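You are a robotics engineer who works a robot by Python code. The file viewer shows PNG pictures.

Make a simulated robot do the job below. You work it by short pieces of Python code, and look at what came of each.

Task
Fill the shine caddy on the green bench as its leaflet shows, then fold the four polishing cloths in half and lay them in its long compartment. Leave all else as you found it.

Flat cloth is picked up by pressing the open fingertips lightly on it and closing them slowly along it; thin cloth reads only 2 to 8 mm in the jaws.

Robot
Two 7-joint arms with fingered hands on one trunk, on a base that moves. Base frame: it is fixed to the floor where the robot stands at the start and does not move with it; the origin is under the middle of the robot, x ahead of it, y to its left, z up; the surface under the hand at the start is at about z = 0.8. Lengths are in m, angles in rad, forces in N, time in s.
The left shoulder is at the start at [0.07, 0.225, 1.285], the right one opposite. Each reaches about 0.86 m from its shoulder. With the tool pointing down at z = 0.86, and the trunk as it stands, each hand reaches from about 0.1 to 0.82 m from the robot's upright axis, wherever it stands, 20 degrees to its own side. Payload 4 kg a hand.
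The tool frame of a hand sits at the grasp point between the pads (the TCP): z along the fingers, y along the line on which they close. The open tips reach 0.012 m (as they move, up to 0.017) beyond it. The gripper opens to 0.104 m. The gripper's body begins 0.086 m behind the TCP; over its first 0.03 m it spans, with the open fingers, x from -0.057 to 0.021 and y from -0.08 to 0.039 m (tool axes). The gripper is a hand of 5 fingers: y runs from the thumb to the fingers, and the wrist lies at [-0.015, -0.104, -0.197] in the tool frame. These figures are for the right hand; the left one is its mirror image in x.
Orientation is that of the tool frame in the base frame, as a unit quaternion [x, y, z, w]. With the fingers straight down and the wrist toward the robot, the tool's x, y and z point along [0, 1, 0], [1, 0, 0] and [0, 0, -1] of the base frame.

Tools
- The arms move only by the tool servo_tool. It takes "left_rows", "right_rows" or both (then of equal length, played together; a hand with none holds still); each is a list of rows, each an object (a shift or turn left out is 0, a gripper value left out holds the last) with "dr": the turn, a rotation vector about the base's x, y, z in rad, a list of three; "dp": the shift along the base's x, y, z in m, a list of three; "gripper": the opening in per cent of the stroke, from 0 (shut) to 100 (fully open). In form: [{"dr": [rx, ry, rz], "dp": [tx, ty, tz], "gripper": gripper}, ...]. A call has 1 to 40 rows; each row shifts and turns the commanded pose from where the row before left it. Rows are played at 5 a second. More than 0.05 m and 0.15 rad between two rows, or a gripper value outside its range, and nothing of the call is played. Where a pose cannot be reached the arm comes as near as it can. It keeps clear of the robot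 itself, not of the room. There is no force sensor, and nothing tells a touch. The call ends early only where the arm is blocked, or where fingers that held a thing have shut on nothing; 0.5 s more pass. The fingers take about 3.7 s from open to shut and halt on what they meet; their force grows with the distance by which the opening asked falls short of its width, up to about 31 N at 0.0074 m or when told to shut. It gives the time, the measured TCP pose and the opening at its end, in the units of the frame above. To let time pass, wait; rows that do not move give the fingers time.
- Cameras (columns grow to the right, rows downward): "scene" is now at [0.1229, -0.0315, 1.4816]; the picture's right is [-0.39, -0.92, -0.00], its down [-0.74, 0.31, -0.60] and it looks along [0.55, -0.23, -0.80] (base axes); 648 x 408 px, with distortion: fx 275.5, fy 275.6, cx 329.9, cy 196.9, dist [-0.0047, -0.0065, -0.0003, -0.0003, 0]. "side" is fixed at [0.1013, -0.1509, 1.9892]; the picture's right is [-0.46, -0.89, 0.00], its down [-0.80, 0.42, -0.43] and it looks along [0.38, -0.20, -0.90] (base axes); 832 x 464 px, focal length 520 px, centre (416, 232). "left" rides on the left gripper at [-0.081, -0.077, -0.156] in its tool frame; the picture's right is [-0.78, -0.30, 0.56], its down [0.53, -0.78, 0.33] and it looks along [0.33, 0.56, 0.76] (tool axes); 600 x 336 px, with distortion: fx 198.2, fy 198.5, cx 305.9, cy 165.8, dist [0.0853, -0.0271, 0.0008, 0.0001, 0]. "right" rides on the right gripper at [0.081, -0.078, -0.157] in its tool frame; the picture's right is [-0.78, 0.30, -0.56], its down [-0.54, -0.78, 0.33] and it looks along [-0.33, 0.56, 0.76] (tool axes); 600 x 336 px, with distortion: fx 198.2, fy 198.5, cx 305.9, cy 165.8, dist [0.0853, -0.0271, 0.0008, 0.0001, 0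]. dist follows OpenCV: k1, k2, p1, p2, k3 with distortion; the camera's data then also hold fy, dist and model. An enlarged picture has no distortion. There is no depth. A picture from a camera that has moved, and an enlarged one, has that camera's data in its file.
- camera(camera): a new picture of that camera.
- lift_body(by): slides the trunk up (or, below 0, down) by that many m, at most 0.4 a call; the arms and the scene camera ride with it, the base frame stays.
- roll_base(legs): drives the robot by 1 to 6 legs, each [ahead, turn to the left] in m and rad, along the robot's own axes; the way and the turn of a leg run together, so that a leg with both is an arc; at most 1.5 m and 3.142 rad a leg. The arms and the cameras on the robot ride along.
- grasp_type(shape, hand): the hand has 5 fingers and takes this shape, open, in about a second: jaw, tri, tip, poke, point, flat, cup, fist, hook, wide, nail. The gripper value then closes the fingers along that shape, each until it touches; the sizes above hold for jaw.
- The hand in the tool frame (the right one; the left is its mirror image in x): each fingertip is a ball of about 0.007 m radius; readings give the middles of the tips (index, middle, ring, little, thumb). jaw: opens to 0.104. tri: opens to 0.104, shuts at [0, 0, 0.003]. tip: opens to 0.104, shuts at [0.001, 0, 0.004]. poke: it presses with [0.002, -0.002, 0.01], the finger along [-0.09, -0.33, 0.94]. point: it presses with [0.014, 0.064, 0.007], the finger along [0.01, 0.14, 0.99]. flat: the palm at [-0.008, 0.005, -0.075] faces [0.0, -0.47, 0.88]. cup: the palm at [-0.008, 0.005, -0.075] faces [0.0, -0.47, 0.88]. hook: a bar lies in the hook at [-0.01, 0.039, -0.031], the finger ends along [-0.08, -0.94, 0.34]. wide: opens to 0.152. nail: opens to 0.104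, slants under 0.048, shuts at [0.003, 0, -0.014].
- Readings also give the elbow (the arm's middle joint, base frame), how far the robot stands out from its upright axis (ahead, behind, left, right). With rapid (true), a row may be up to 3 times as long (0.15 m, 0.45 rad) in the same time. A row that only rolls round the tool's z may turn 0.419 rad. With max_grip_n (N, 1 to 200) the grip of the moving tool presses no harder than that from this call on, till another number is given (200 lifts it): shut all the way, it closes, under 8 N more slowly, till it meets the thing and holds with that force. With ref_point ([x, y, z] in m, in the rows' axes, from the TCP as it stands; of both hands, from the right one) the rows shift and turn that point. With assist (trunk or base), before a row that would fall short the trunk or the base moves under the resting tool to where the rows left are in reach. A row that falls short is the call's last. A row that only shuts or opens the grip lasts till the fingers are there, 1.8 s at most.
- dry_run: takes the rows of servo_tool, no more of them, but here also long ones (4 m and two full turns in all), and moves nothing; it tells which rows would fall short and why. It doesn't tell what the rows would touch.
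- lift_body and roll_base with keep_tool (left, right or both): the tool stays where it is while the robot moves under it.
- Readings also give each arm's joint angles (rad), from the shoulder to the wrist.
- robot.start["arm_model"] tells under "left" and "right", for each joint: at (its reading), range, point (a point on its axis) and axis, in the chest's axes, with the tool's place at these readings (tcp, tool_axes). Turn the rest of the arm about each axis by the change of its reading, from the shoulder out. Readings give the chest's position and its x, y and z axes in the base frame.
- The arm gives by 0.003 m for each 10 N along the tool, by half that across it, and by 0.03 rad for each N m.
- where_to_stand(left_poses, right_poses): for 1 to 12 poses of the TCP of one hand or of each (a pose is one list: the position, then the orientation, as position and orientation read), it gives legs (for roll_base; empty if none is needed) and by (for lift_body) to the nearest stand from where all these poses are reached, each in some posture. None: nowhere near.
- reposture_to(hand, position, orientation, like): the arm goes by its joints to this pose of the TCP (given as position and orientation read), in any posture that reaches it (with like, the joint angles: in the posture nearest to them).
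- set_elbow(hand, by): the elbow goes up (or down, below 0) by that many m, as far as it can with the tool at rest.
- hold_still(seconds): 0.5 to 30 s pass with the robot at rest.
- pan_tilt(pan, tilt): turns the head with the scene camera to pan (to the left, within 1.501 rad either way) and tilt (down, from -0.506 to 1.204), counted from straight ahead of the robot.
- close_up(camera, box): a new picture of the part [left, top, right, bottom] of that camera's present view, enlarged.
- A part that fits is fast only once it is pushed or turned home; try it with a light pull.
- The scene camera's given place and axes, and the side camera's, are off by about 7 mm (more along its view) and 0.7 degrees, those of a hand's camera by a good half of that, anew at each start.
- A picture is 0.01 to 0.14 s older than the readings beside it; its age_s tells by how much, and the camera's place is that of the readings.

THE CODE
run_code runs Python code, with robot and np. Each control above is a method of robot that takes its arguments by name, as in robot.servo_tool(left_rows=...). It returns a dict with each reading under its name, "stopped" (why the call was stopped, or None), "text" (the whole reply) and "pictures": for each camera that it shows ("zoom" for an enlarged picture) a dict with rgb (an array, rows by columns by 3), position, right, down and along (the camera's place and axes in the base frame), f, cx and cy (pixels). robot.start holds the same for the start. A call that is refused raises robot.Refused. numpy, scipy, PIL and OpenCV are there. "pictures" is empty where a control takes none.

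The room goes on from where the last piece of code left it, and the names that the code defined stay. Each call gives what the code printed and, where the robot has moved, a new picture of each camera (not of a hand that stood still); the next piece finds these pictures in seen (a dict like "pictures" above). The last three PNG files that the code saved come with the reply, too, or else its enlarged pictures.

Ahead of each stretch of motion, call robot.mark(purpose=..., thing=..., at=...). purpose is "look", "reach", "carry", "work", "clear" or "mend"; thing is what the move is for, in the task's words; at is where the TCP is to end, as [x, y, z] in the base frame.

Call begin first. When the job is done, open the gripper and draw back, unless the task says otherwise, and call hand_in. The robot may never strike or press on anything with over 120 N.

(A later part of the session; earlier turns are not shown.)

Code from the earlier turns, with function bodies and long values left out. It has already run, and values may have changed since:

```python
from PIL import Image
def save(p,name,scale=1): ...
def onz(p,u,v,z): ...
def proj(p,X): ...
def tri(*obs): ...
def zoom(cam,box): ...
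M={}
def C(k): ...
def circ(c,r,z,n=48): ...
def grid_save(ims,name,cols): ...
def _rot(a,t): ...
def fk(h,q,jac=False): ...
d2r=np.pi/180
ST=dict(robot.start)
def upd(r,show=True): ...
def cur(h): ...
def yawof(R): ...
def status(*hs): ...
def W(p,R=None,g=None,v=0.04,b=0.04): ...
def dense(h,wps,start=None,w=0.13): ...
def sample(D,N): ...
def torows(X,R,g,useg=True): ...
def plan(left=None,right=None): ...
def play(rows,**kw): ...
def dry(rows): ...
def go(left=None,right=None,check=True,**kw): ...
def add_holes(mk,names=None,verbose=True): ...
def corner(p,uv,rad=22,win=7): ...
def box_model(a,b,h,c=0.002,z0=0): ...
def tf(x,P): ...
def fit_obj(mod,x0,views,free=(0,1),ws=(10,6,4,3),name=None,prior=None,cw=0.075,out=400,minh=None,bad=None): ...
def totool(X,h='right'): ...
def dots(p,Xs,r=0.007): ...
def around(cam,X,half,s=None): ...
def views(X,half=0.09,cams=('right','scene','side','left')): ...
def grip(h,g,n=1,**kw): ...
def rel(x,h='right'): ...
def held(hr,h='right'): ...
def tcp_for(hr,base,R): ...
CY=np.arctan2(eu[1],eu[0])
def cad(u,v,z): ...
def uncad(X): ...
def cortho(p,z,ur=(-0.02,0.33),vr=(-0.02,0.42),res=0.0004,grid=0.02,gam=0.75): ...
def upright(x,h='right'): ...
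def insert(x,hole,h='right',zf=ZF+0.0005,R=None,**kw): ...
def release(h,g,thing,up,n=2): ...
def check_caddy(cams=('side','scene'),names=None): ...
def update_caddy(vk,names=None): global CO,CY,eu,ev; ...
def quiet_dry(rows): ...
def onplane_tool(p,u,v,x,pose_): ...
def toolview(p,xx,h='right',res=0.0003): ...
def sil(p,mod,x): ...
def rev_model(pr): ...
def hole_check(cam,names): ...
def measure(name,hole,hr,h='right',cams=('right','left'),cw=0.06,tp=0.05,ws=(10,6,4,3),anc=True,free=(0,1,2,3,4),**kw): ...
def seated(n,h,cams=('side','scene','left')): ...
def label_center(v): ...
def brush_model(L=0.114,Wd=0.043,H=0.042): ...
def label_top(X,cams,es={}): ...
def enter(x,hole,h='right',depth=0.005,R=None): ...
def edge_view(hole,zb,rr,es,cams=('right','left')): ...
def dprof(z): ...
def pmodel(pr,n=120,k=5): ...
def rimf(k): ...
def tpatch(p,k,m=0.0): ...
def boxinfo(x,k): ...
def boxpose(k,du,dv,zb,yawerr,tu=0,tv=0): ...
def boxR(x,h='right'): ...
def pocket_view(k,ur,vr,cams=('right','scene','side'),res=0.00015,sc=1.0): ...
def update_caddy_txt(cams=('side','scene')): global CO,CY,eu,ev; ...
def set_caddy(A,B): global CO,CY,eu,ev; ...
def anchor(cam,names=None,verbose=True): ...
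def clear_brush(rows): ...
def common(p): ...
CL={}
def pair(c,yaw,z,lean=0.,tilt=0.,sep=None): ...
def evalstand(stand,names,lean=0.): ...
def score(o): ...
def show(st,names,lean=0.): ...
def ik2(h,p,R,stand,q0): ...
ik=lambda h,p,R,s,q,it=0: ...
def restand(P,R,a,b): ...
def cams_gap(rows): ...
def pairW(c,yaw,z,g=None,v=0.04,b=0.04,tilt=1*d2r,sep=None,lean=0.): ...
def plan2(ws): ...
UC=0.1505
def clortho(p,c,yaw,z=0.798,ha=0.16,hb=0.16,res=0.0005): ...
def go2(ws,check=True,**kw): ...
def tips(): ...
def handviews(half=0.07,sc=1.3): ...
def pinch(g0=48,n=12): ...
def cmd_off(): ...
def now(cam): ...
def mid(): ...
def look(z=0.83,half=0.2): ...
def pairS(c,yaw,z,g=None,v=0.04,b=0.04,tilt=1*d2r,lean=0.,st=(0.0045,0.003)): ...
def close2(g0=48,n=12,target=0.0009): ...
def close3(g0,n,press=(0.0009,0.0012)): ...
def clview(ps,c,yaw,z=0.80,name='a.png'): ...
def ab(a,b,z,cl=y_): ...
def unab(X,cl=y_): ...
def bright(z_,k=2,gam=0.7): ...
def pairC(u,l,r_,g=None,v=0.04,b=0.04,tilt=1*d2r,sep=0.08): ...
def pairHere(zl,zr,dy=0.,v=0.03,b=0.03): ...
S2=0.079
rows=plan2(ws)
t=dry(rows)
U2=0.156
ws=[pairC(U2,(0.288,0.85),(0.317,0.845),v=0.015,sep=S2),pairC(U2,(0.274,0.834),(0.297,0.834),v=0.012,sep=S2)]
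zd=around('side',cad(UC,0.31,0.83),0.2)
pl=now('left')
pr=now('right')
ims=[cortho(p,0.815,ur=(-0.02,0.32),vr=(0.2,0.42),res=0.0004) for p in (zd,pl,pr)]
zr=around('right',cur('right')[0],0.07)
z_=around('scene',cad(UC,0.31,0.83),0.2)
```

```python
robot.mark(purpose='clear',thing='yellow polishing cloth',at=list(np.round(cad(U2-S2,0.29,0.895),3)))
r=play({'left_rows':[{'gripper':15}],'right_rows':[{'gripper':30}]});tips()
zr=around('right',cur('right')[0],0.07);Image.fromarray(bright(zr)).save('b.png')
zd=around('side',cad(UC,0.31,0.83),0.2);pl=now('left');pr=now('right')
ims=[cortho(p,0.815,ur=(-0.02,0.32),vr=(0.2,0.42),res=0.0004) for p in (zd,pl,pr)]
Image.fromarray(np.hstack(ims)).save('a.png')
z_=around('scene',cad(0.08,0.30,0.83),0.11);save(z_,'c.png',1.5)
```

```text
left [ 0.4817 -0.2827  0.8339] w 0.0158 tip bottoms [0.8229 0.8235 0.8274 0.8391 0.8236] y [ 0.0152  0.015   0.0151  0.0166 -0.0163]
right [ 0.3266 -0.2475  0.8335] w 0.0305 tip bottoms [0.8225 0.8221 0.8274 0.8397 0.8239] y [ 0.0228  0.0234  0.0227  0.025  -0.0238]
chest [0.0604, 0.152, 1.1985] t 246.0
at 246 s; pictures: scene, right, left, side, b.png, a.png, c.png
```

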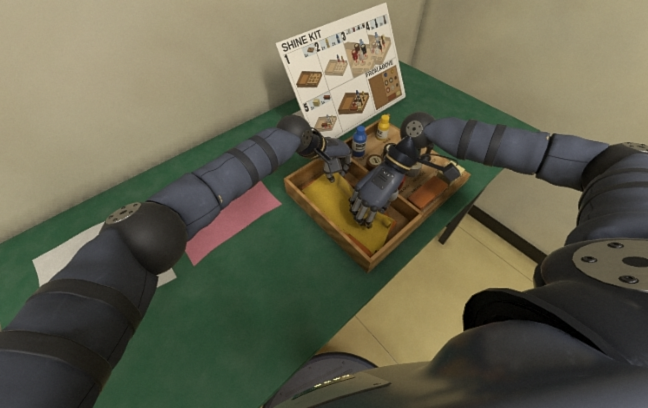

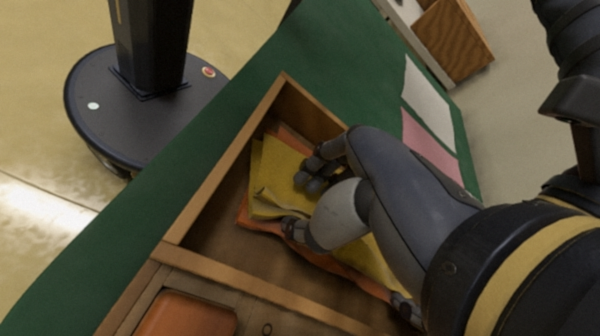

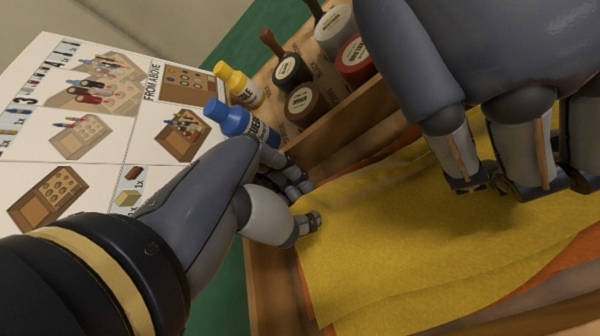

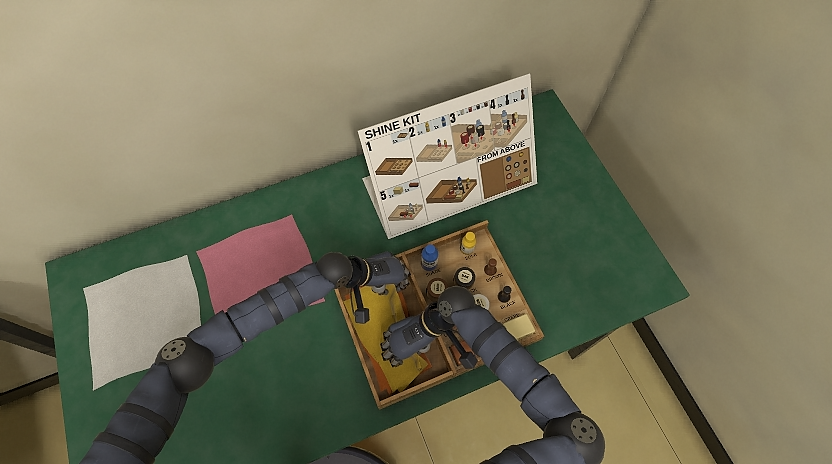

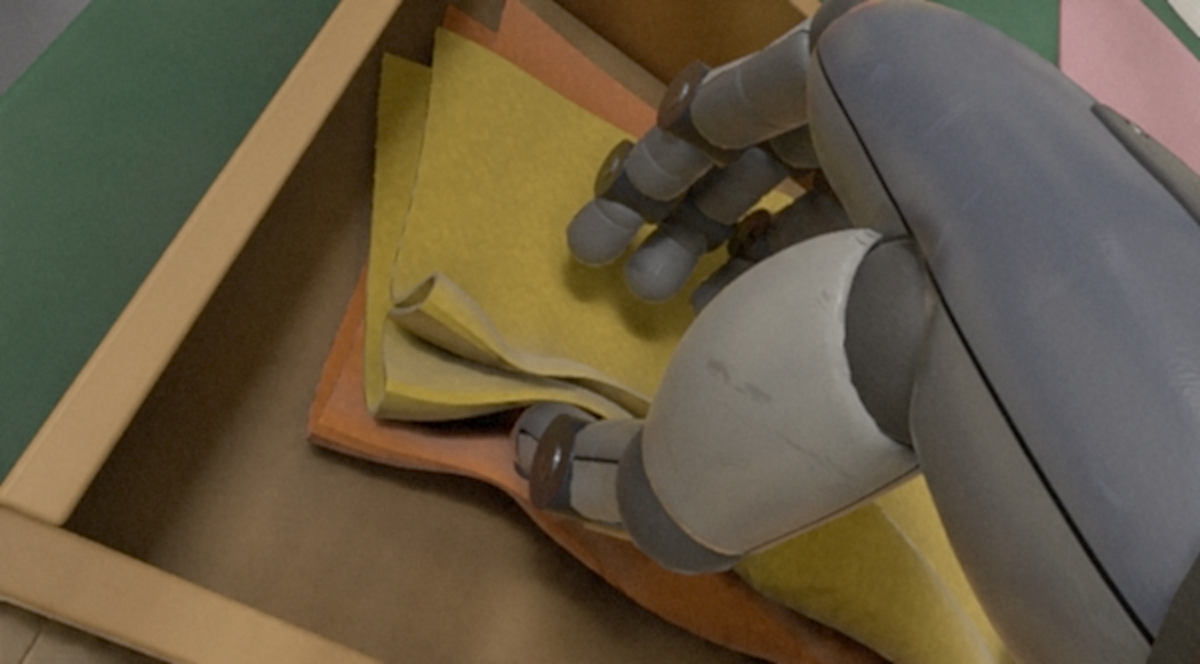

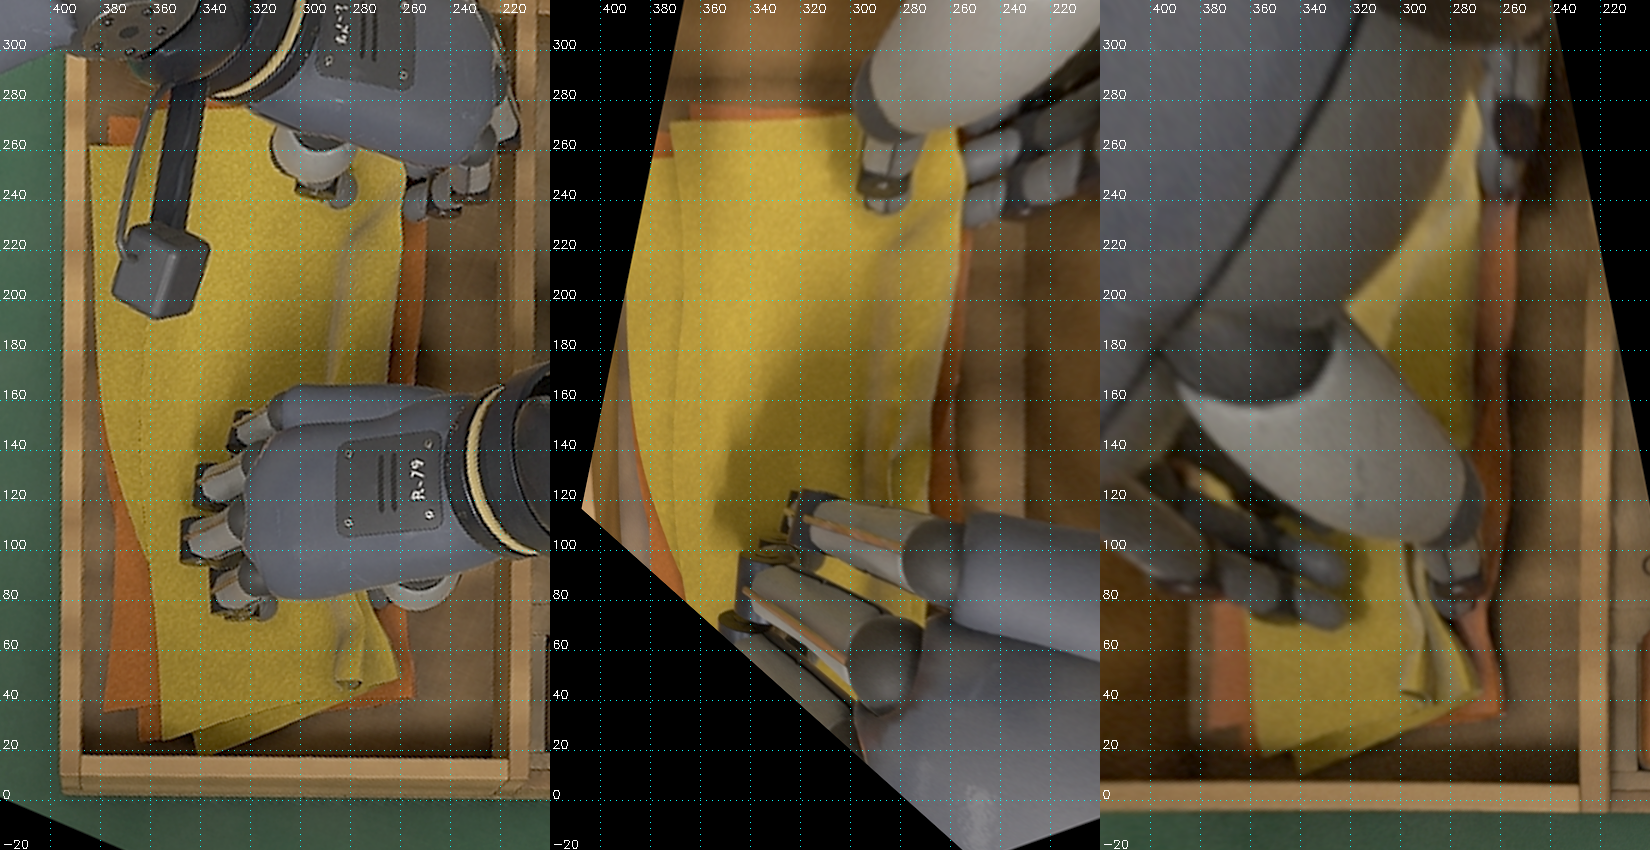

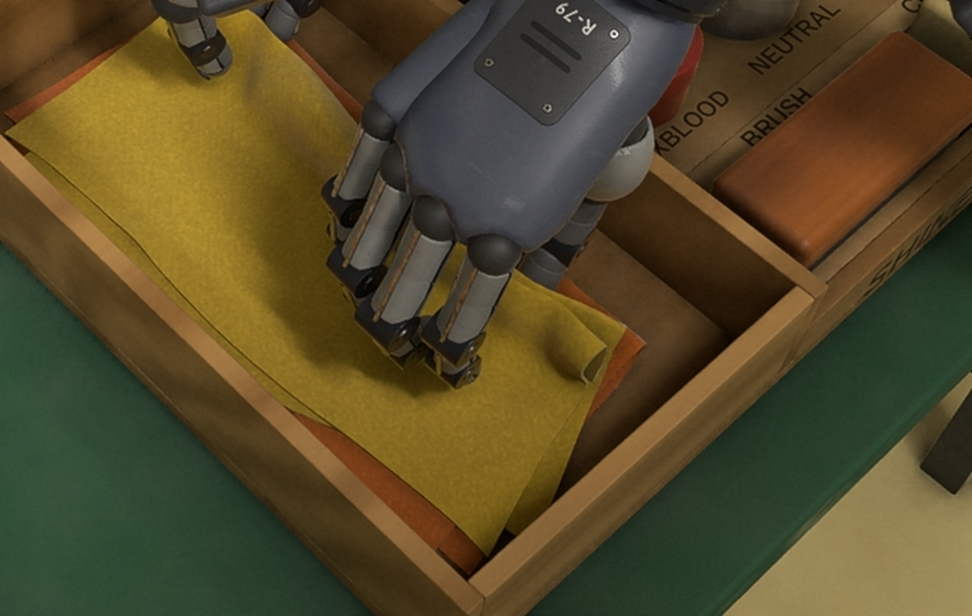

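```python
ws=[pairC(U2,(0.274,0.85),(0.287,0.848),v=0.015,sep=S2),pairC(U2,(0.285,0.90),(0.29,0.90),v=0.025,sep=S2)]
r=go2(ws);tips()
zr=around('right',cad(0.07,0.29,0.82),0.08);Image.fromarray(bright(zr)).save('b.png')
zd=around('side',cad(UC,0.31,0.83),0.2);pl=now('left');pr=now('right')
ims=[cortho(p,0.815,ur=(-0.02,0.32),vr=(0.2,0.42),res=0.0004) for p in (zd,pl,pr)]
Image.fromarray(np.hstack(ims)).save('a.png')
z_=around('scene',cad(0.12,0.30,0.83),0.16);save(z_,'c.png',1.5)
```

```text
left [ 0.4837 -0.2716  0.9001] w 0.0161 tip bottoms [0.8891 0.8897 0.8936 0.9053 0.8898] y [ 0.0152  0.015   0.0151  0.0166 -0.0163]
right [ 0.3263 -0.2547  0.8996] w 0.0305 tip bottoms [0.8886 0.8881 0.8922 0.9052 0.89  ] y [ 0.0228  0.0234  0.0234  0.025  -0.0238]
chest [0.0605, 0.152, 1.1974] t 247.4
at 247 s; pictures: scene, right, left, side, b.png, a.png, c.png
```

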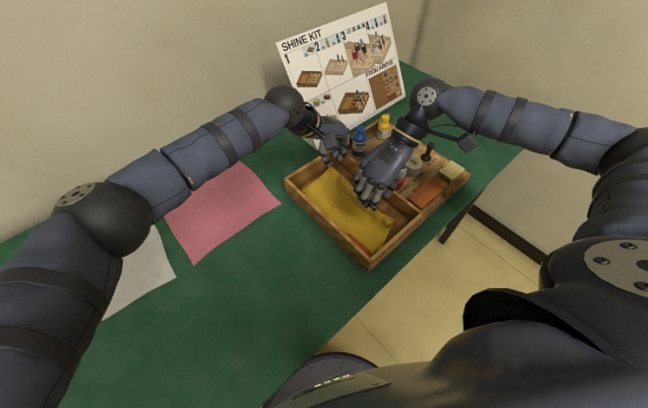

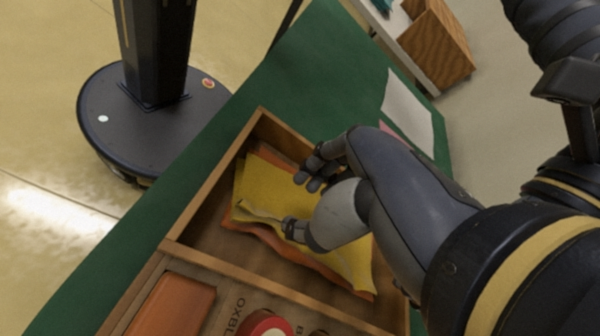

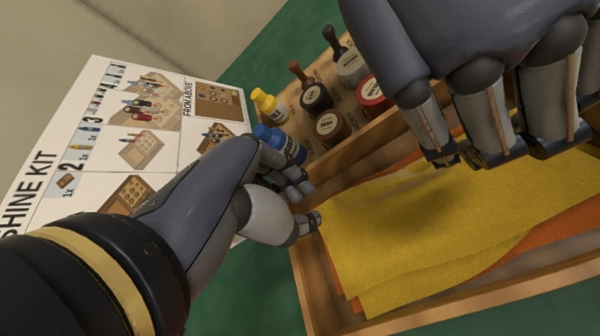

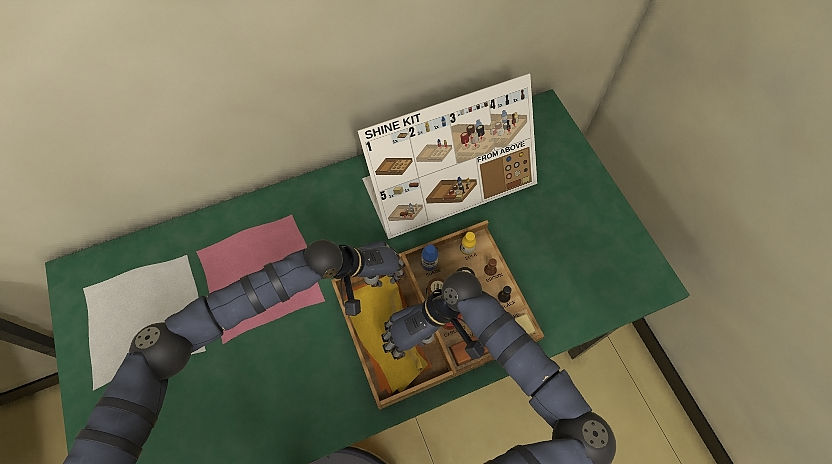

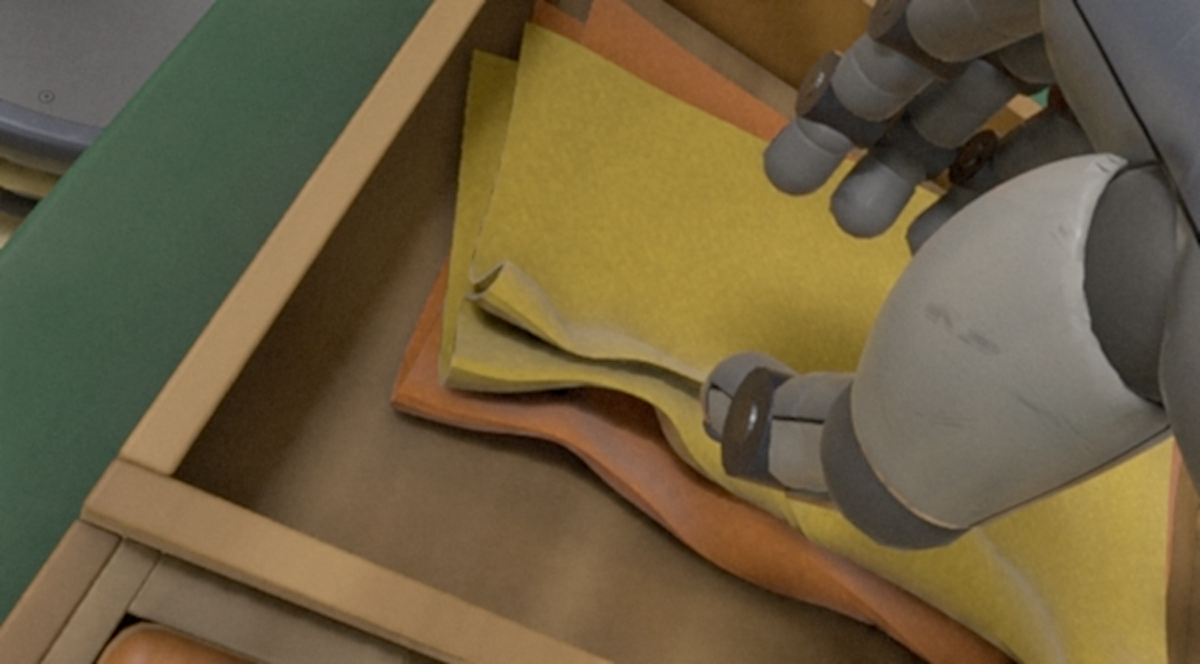

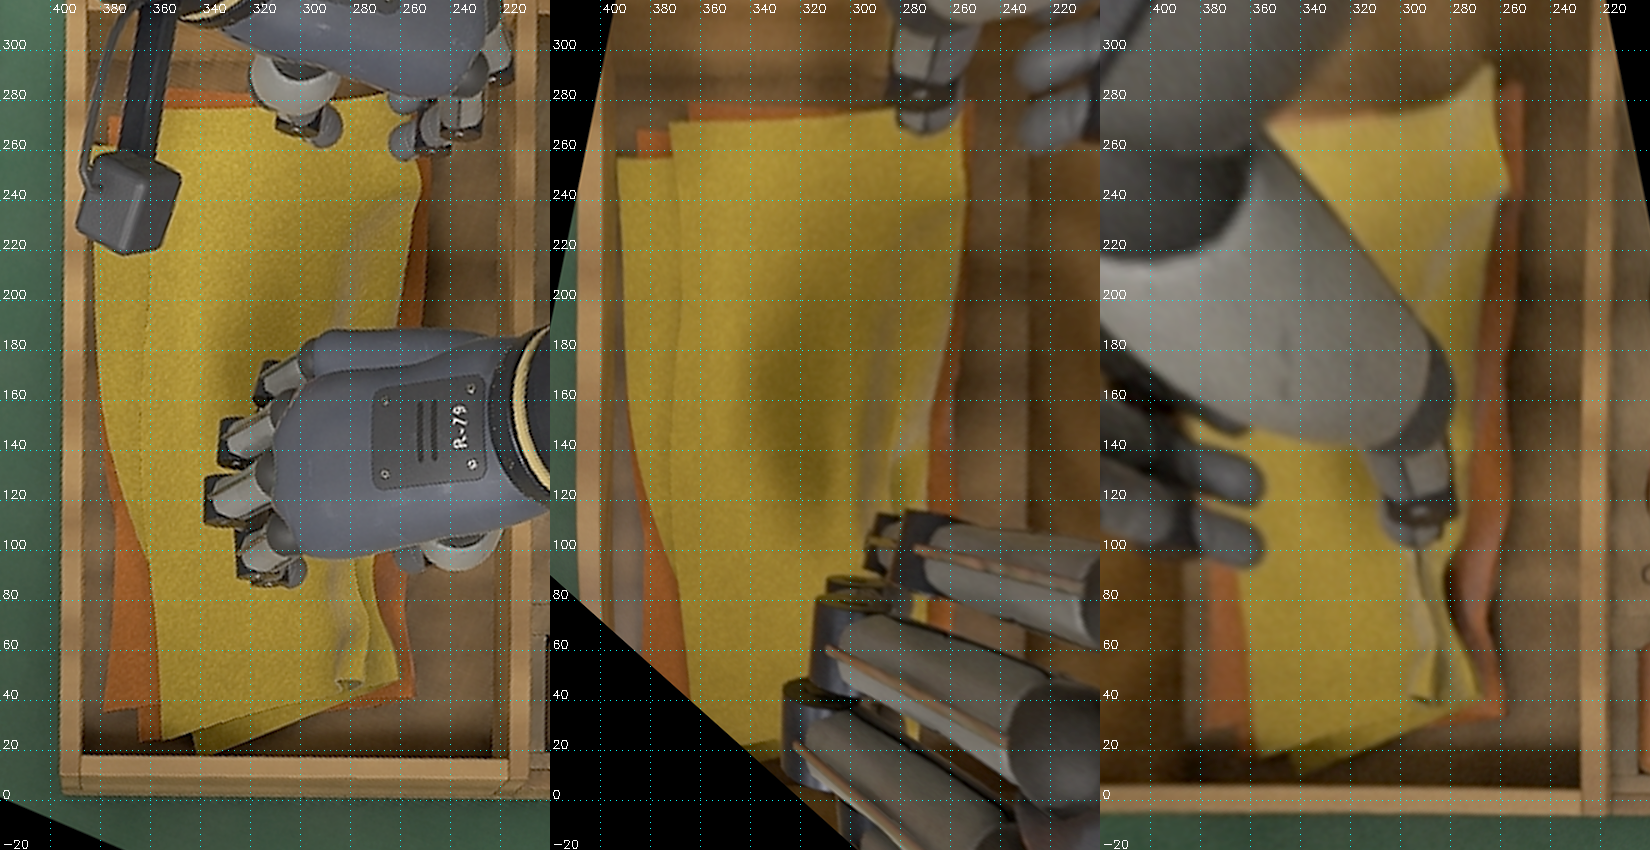

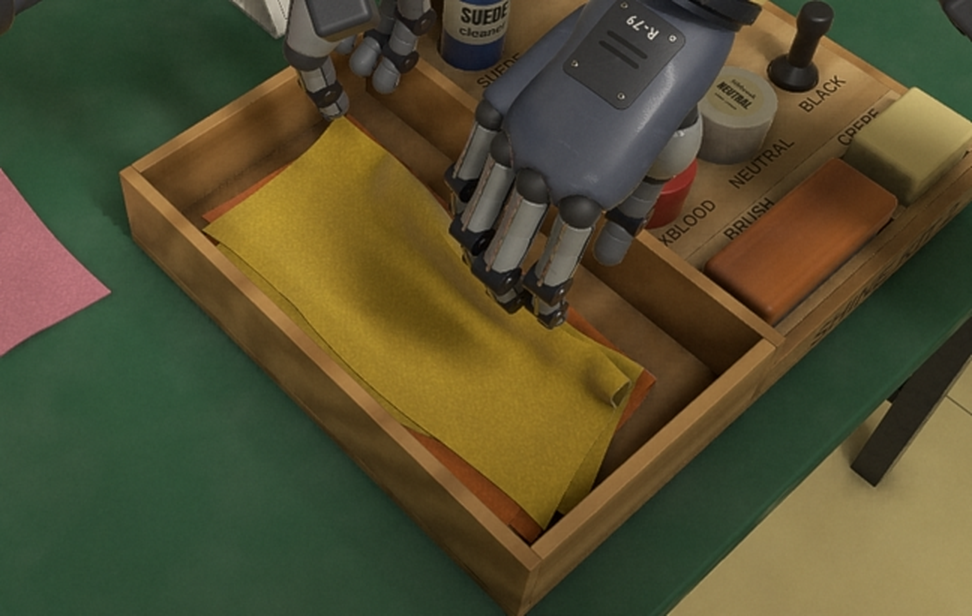

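```python
status()
for st in [(0.11,0.13,-0.28,1.18),(0.11,0.13,-0.28,1.198),(0.12,0.14,-0.3,1.198),(0.13,0.14,-0.3,1.198)]:
    show(st,['pink','white'])
```

```text
left [ 0.4837 -0.2716  0.9001] yaw -94.4 z [ 0.0013 -0.0181 -0.9998] w 0.0161 q [1.293, -0.161, -1.457, 0.965, 1.356, -0.883, -0.166] elb [0.471, 0.143, 1.111]
right [ 0.3263 -0.2547  0.8996] yaw 85.8 z [-0.0033  0.0181 -0.9998] w 0.0305 q [0.939, 1.189, -1.11, 1.831, 1.976, -1.354, -1.398] elb [0.027, -0.404, 1.122]
t 247.4 base [0.0605, 0.1551, -0.404] chest [0.0605, 0.152, 1.1974]
(0.11, 0.13, -0.28, 1.18) ['pink', 'white'] 0.0
   pink z0.81 e0.000 mL0.61 mR0.82 elL0.75 elR1.39 d0.449
   pink z0.93 e0.000 mL0.71 mR0.85 elL0.96 elR1.54 d0.449
   white z0.81 e0.000 mL0.75 mR0.07 elL0.93 elR0.86 d0.422
   white z0.93 e0.000 mL0.65 mR0.13 elL1.11 elR1.05 d0.422
   wall z0.91 e0.000 mL0.54 mR0.11 elL1.64 elR2.40 d0.361
   place z0.82 e0.000 mL0.11 mR0.47 elL0.99 elR2.04 d0.477
   up z0.92 e0.000 mL0.14 mR0.36 elL1.12 elR2.15 d0.477
(0.11, 0.13, -0.28, 1.198) ['pink', 'white'] 0.0
   pink z0.81 e0.000 mL0.58 mR0.81 elL0.69 elR1.36 d0.449
   pink z0.93 e0.000 mL0.70 mR0.87 elL0.94 elR1.53 d0.449
   white z0.81 e0.000 mL0.76 mR0.06 elL0.89 elR0.81 d0.422
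   white z0.93 e0.000 mL0.67 mR0.12 elL1.10 elR1.03 d0.422
   wall z0.91 e0.000 mL0.54 mR0.13 elL1.63 elR2.39 d0.361
   place z0.82 e0.000 mL0.10 mR0.50 elL0.95 elR2.01 d0.477
   up z0.92 e0.000 mL0.14 mR0.38 elL1.10 elR2.14 d0.477
(0.12, 0.14, -0.3, 1.198) ['pink', 'white'] 0.0
   pink z0.81 e0.000 mL0.63 mR0.82 elL0.78 elR1.39 d0.445
   pink z0.93 e0.000 mL0.73 mR0.86 elL1.01 elR1.55 d0.445
   white z0.81 e0.000 mL0.80 mR0.09 elL0.99 elR0.88 d0.410
   white z0.93 e0.000 mL0.70 mR0.15 elL1.19 elR1.10 d0.410
   wall z0.91 e0.000 mL0.53 mR0.13 elL1.64 elR2.38 d0.367
   place z0.82 e0.000 mL0.10 mR0.52 elL0.95 elR1.99 d0.484
   up z0.92 e0.000 mL0.13 mR0.39 elL1.10 elR2.12 d0.484
(0.13, 0.14, -0.3, 1.198) ['pink', 'white'] 0.0
   pink z0.81 e0.000 mL0.66 mR0.85 elL0.86 elR1.43 d0.436
   pink z0.93 e0.000 mL0.76 mR0.87 elL1.08 elR1.60 d0.436
   white z0.81 e0.000 mL0.82 mR0.12 elL1.06 elR0.95 d0.400
   white z0.93 e0.000 mL0.71 mR0.16 elL1.25 elR1.15 d0.400
   wall z0.91 e0.000 mL0.53 mR0.10 elL1.66 elR2.41 d0.364
   place z0.82 e0.000 mL0.10 mR0.50 elL0.98 elR2.01 d0.482
   up z0.92 e0.000 mL0.13 mR0.37 elL1.13 elR2.14 d0.482
at 247 s; pictures: none, as the robot has not moved
```

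```python
pr=now('right');pts=[(78,118),(86,88),(110,66),(135,58),(200,66),(225,84),(84,150),(105,175),(140,190)]
for zz in (0.1,0.15,0.2,0.25,0.3):
    P=np.array([onz(pr,u,v,zz)[:2] for u,v in pts]);A=np.c_[2*P,np.ones(len(P))];s=np.linalg.lstsq(A,(P**2).sum(1),rcond=None)[0];print(zz,s[:2],np.sqrt(s[2]+s[:2]@s[:2]))
print({k:v for k,v in ST.items() if 'out' in k or 'stand' in k})
print([k for k in ST])
def arc(b,d,th):
    h=b[2]+th/2;c=d*np.sinc(th/2/np.pi);return np.array([b[0]+c*np.cos(h),b[1]+c*np.sin(h),b[2]+th])
b0=np.array(ST['robot x, y, heading']);b1=arc(b0,0.066,0.114);print(b1,np.linalg.norm(b1[:2]-[0.32,0.43]))
show((*b1,1.198),['pink','white'])
for h in ('left','right'):
    for k in (0.5,1):
        P_,R_=restand(cur(h)[0],cur(h)[1],b0,arc(b0,0.066*k,0.114*k));print(h,k,uncad(P_))
```

```text
0.1 [0.0731 0.2337] 0.3514206369715394
0.15 [0.0821 0.2043] 0.3330217118466979
0.2 [0.091  0.1748] 0.3146227867218565
0.25 [0.1    0.1454] 0.2962238615970152
0.3 [0.109 0.116] 0.2778249364721738
{'stands out': [0.62, 0.27, 0.31, 0.6], "left joints allow a turn about the tool's z of": [0.349, -1.222], "right joints allow a turn about the tool's z of": [3.491, -2.269]}
['stopped', 'text', 't', 'left_position', 'left_orientation', 'left_gripper_width', 'left_shape', 'left_fingertips', 'left_joint angles', 'left_elbow', 'right_position', 'right_orientation', 'right_gripper_width', 'right_shape', 'right_fingertips', 'right_joint angles', 'right_elbow', 'trunk travel left (down, up)', 'robot x, y, heading', 'stands out', 'chest position', 'chest axes', 'head pan, tilt', 'pictures', 'arm_model', "left joints allow a turn about the tool's z of", "right joints allow a turn about the tool's z of", 'stopped in row 3 (right hand)', 'stopped in row 5 (right hand)', 'stopped in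 row 2 (right hand)']
[ 0.1225  0.1327 -0.29  ] 0.35693176708768926
(np.float64(0.12253261032308367), np.float64(0.13266699414541056), np.float64(-0.29000000000000004), 1.198) ['pink', 'white'] 0.0
   pink z0.81 e0.000 mL0.64 mR0.83 elL0.81 elR1.41 d0.439
   pink z0.93 e0.000 mL0.74 mR0.87 elL1.04 elR1.57 d0.439
   white z0.81 e0.000 mL0.80 mR0.09 elL1.00 elR0.89 d0.409
   white z0.93 e0.000 mL0.69 mR0.14 elL1.19 elR1.10 d0.409
   wall z0.91 e0.000 mL0.54 mR0.10 elL1.66 elR2.41 d0.359
   place z0.82 e0.000 mL0.11 mR0.49 elL0.99 elR2.02 d0.476
   up z0.92 e0.000 mL0.14 mR0.36 elL1.14 elR2.15 d0.476
left 0.5 [0.2889 0.3018]
left 1 [0.3411 0.3216]
right 0.5 [0.1307 0.2977]
right 1 [0.1833 0.3084]
at 247 s; pictures: none, as the robot has not moved
```

```python
zr=zoom('right',[60,40,260,205]);zr['cam']='right';Image.fromarray(bright(zr,2,0.6)).save('a.png')
zs=zoom('scene',[230,320,420,408]);zs['cam']='scene';Image.fromarray(bright(zs,2,0.6)).save('b.png')
# earlier pictures that might show the left front leg
cands=[]
for k,p in M.items():
    try:
        if not isinstance(p,dict) or 'rgb' not in p or p['cam'] not in ('left','right','scene'): continue
        q=C(k);X=np.array([0.32,0.43,0.25]);d=(X-q['position'])@q['along']
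        if d<0.1: continue
        uv=proj(q,X)[0];H_,W_=q['rgb'].shape[:2]
        o_=q['position'];s=(0.78-o_[2])/(X[2]-o_[2]);hit=o_+s*(X-o_)
        if 10<uv[0]<W_-10 and 10<uv[1]<H_-10: cands.append((k,np.round(uv),np.round(hit[:2],2)))
    except Exception as e: pass
print(cands)
```

```text
[('scene0', array([ 541., 1430.]), array([0.23, 0.23])), ('scene1', array([ 541., 1430.]), array([0.23, 0.23])), ('left1', array([616., 897.]), array([0.33, 0.34])), ('rbody', array([574., 228.]), array([ 0.25, -0.13]))]
at 247 s; pictures: a.png, b.png
```

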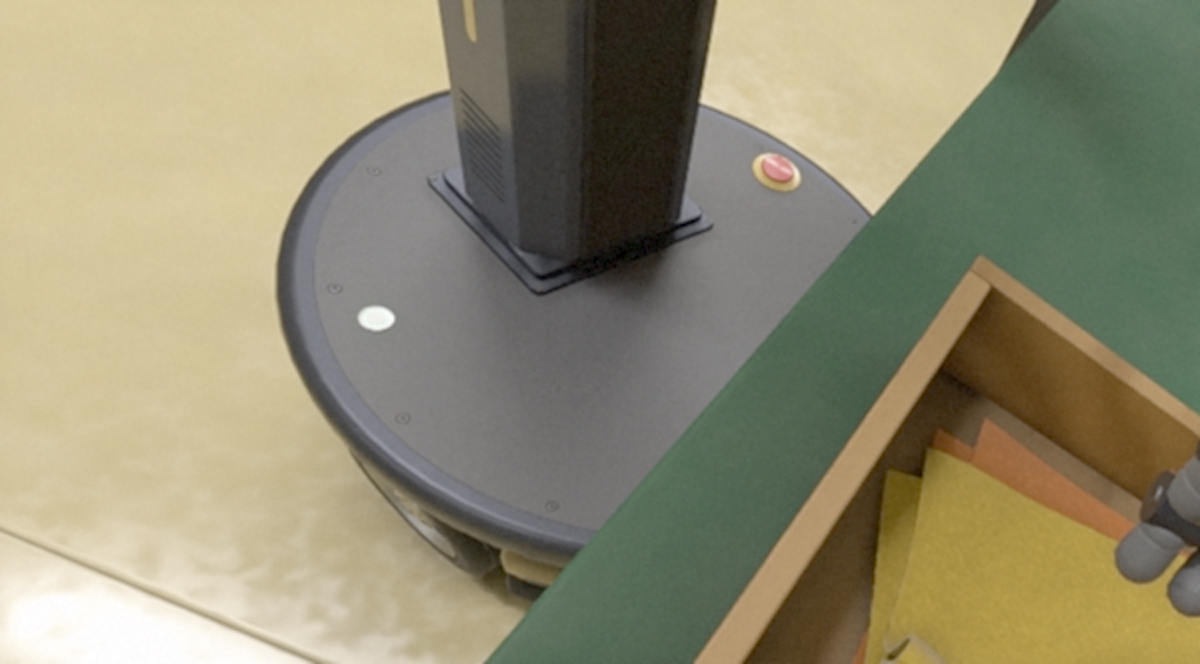

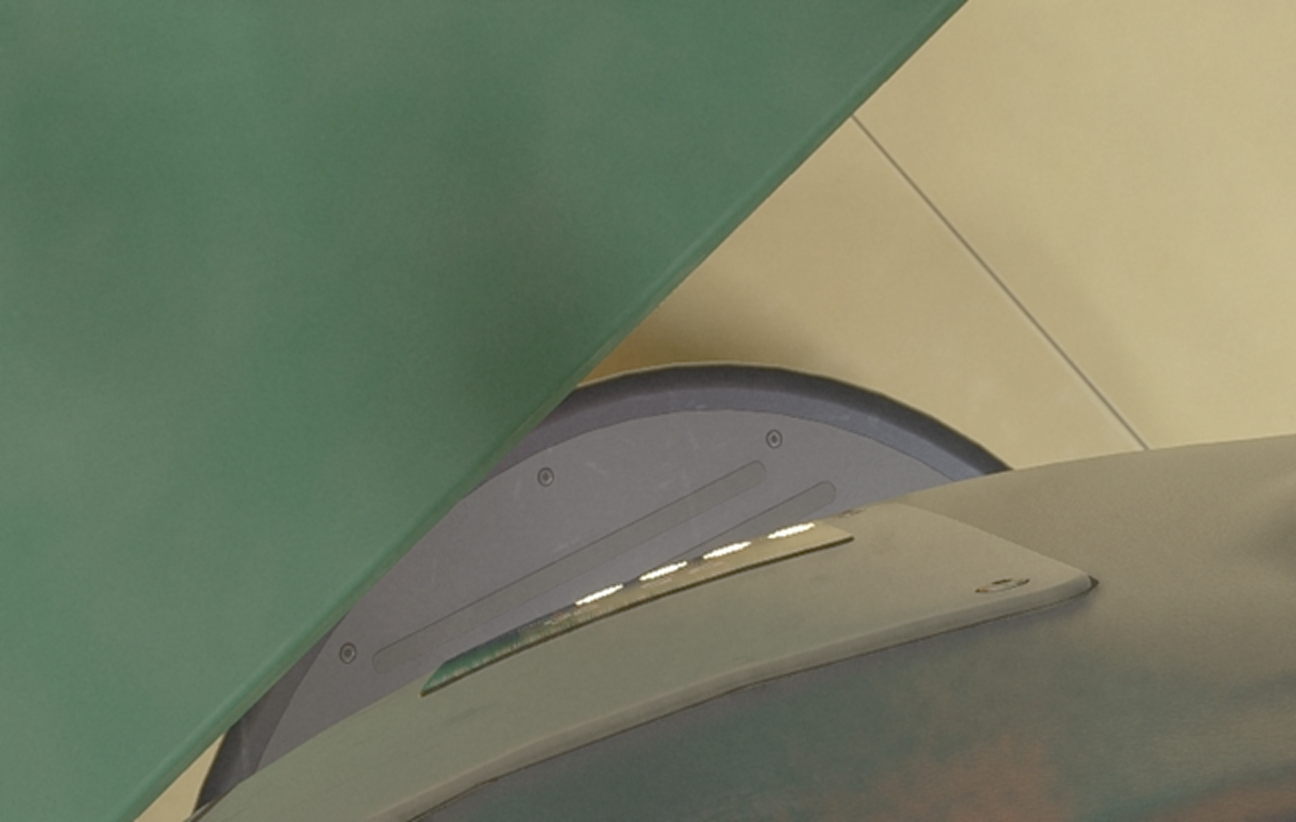

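```python
def z2(p):
    return p if p.get('corr') else p
X,res=tri((zr,553/2,505/2),(zs,775/2,438/2));print(X,res)
zz=X[2]
def torobot(P,b): 
    c,s=np.cos(b[2]),np.sin(b[2]);d=P[...,:2]-b[:2];return np.stack([d[...,0]*c+d[...,1]*s,-d[...,0]*s+d[...,1]*c],-1)
rimR=[(440,93),(350,135),(295,200),(277,280),(300,375),(350,445),(720,112),(800,152),(868,212)]
rimS=[(1010,468),(900,405),(800,372),(700,363),(590,382),(222,740),(195,810)]
for p,pts in ((zr,rimR),(zs,rimS)):
    P=np.array([onz(p,u/2,v/2,zz-0.01) for u,v in pts]);Q=torobot(P,b0);print(np.round(Q,3).tolist(),np.round(np.linalg.norm(Q,axis=1),3))
q=C('rbody');Image.fromarray(bright(q,2,0.6)).save('a.png')
zl=zoom('right',[255,0,335,45]);zl['cam']='right';Image.fromarray(bright(zl,2,0.5)).save('b.png')
```

```text
[ 0.1504 -0.0662  0.3174] [0.0614, 0.0614]
[[-0.218, -0.055], [-0.2, -0.133], [-0.16, -0.195], [-0.106, -0.24], [-0.036, -0.272], [0.024, -0.28], [-0.137, 0.15], [-0.071, 0.194], [0.016, 0.21]] [0.225 0.24  0.252 0.262 0.274 0.281 0.203 0.206 0.211]
[[0.151, -0.223], [0.196, -0.184], [0.229, -0.144], [0.253, -0.099], [0.267, -0.044], [0.198, 0.166], [0.178, 0.183]] [0.269 0.269 0.271 0.271 0.27  0.258 0.256]
at 247 s; pictures: a.png, b.png
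```

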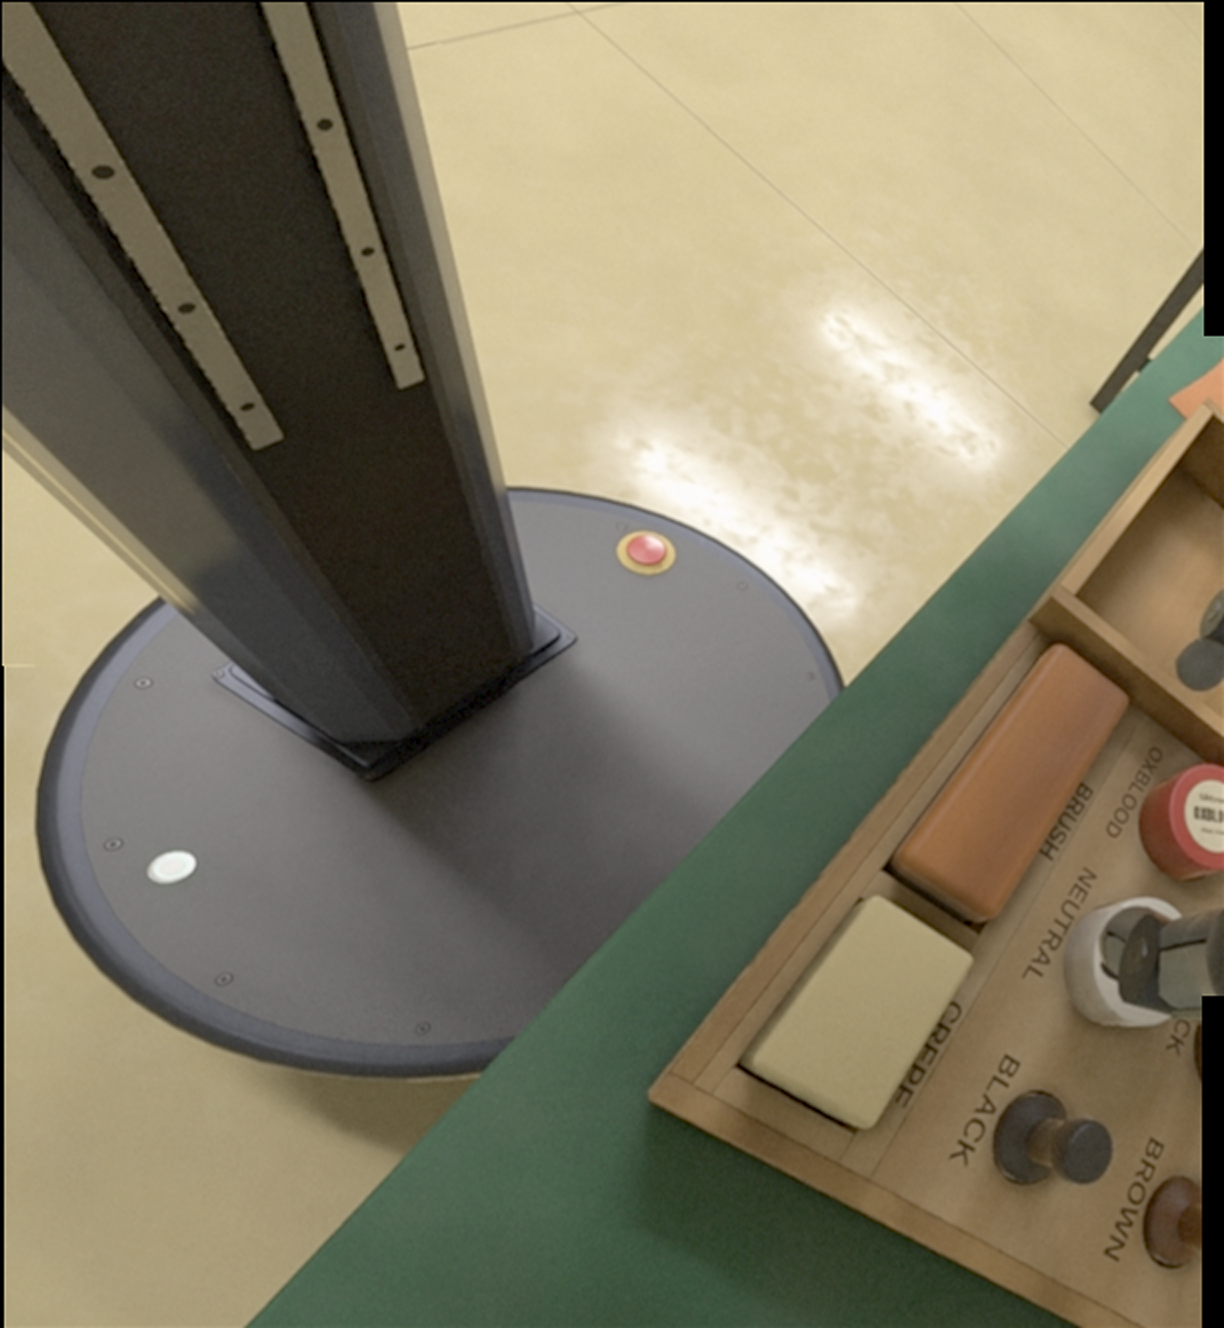

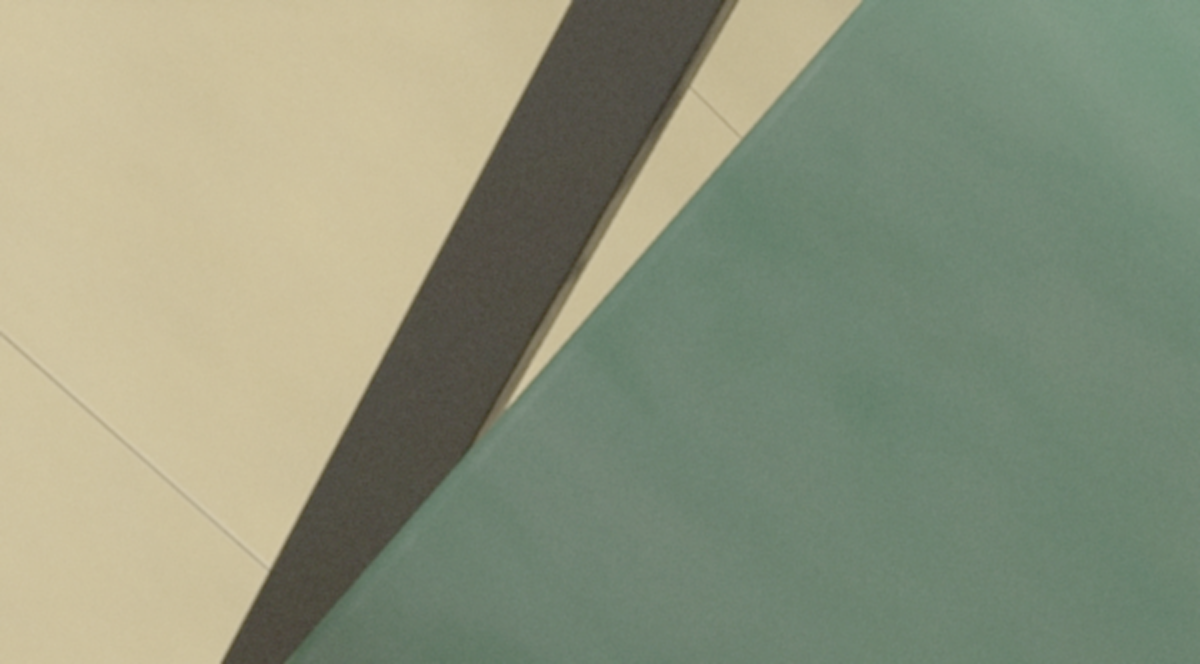

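```python
for zz in (0.12,0.16,0.2,0.24,0.28):
    P=np.array([onz(p,u/2,v/2,zz) for p,pts in ((zr,rimR),(zs,rimS)) for u,v in pts]);Q=torobot(P,b0)
    A=np.c_[2*Q,np.ones(len(Q))];s=np.linalg.lstsq(A,(Q**2).sum(1),rcond=None)[0];R_=np.sqrt(s[2]+s[:2]@s[:2]);print(zz,s[:2],R_,np.std(np.linalg.norm(Q-s[:2],axis=1)))
```

```text
0.12 [-0.0286  0.0336] 0.32211356511673805 0.01917292633955145
0.16 [-0.0179  0.0207] 0.305146419351619 0.013656154642920942
0.2 [-0.0071  0.0079] 0.28843910134231876 0.008068221709898784
0.24 [ 0.0038 -0.0048] 0.2720338568011713 0.002755380924296026
0.28 [ 0.015  -0.0173] 0.2559822842820506 0.004319416259182643
at 247 s; pictures: none, as the robot has not moved
```

```python
p_=CL['pink'];gp=p_['g'];STG=(0.0065,0.003)
def back(ws2,bn,bo):
    out=[]
    for w in ws2:
        P_,R_=restand(w['p'],w['R'],bn,bo);w=dict(w);w['p']=P_;w['R']=R_;out.append(w)
    return tuple(out)
pre=back(pairS(gp,p_['yaw'],0.865,g=48,v=0.045,st=STG),b1,b0);print([w['p'] for w in pre],[uncad(w['p']) for w in pre])
ws=[pairC(0.20,(0.41,0.903),(0.41,0.903),g=32,v=0.045),pre]
rows=plan2(ws);t=dry(rows);print(len(rows['left_rows']),t)
if t.startswith('every row'):
    robot.mark(purpose='reach',thing='pink polishing cloth',at=list(np.round(pairS(gp,p_['yaw'],0.812,st=STG)[1]['p'],3)))
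    r=play(rows)
    if not r['stopped']:
        r=upd(robot.roll_base(legs=[[0.066,0.114]]));status()
zd=around('side',cad(UC,0.31,0.83),0.2);zs=around('scene',cad(UC,0.31,0.83),0.2)
ims=[cortho(p,0.815,ur=(-0.02,0.32),vr=(0.2,0.42),res=0.0004) for p in (zd,zs)]
Image.fromarray(np.hstack(ims)).save('a.png')
clview([now('side'),now('left'),now('right')],p_['c'],p_['yaw'],0.799,'b.png')
```

```text
[array([ 0.6701, -0.074 ,  0.865 ]), array([ 0.514 , -0.0376,  0.865 ])] [array([0.4066, 0.4962]), array([0.2481, 0.5206])]
11 every row is in reach
left fingertips at the last pose, as now bent (base frame): [[0.661, -0.088, 0.862], [0.678, -0.091, 0.861], [0.695, -0.093, 0.865], [0.708, -0.098, 0.877], [0.672, -0.058, 0.862]]
right fingertips at the last pose, as now bent (base frame): [[0.512, -0.014, 0.862], [0.528, -0.017, 0.862], [0.544, -0.019, 0.866], [0.56, -0.02, 0.878], [0.51, -0.061, 0.862]]
left [ 0.7543 -0.0265  0.8632] yaw -93.2 z [-0.0104 -0.0137 -0.9999] w 0.0487 q [1.216, 0.278, -1.295, 0.908, 1.703, -1.037, -0.897] elb [0.565, 0.308, 1.092]
right [ 0.5952 -0.0075  0.8636] yaw 86.6 z [-0.0015  0.018  -0.9998] w 0.0485 q [1.065, 0.428, -1.251, 1.491, 1.616, -1.183, -0.913] elb [0.351, -0.298, 1.054]
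t 251.7 base [0.1216, 0.1282, -0.292] chest [0.1238, 0.1289, 1.1983]
at 252 s; pictures: scene, right, left, side, a.png, b.png
```

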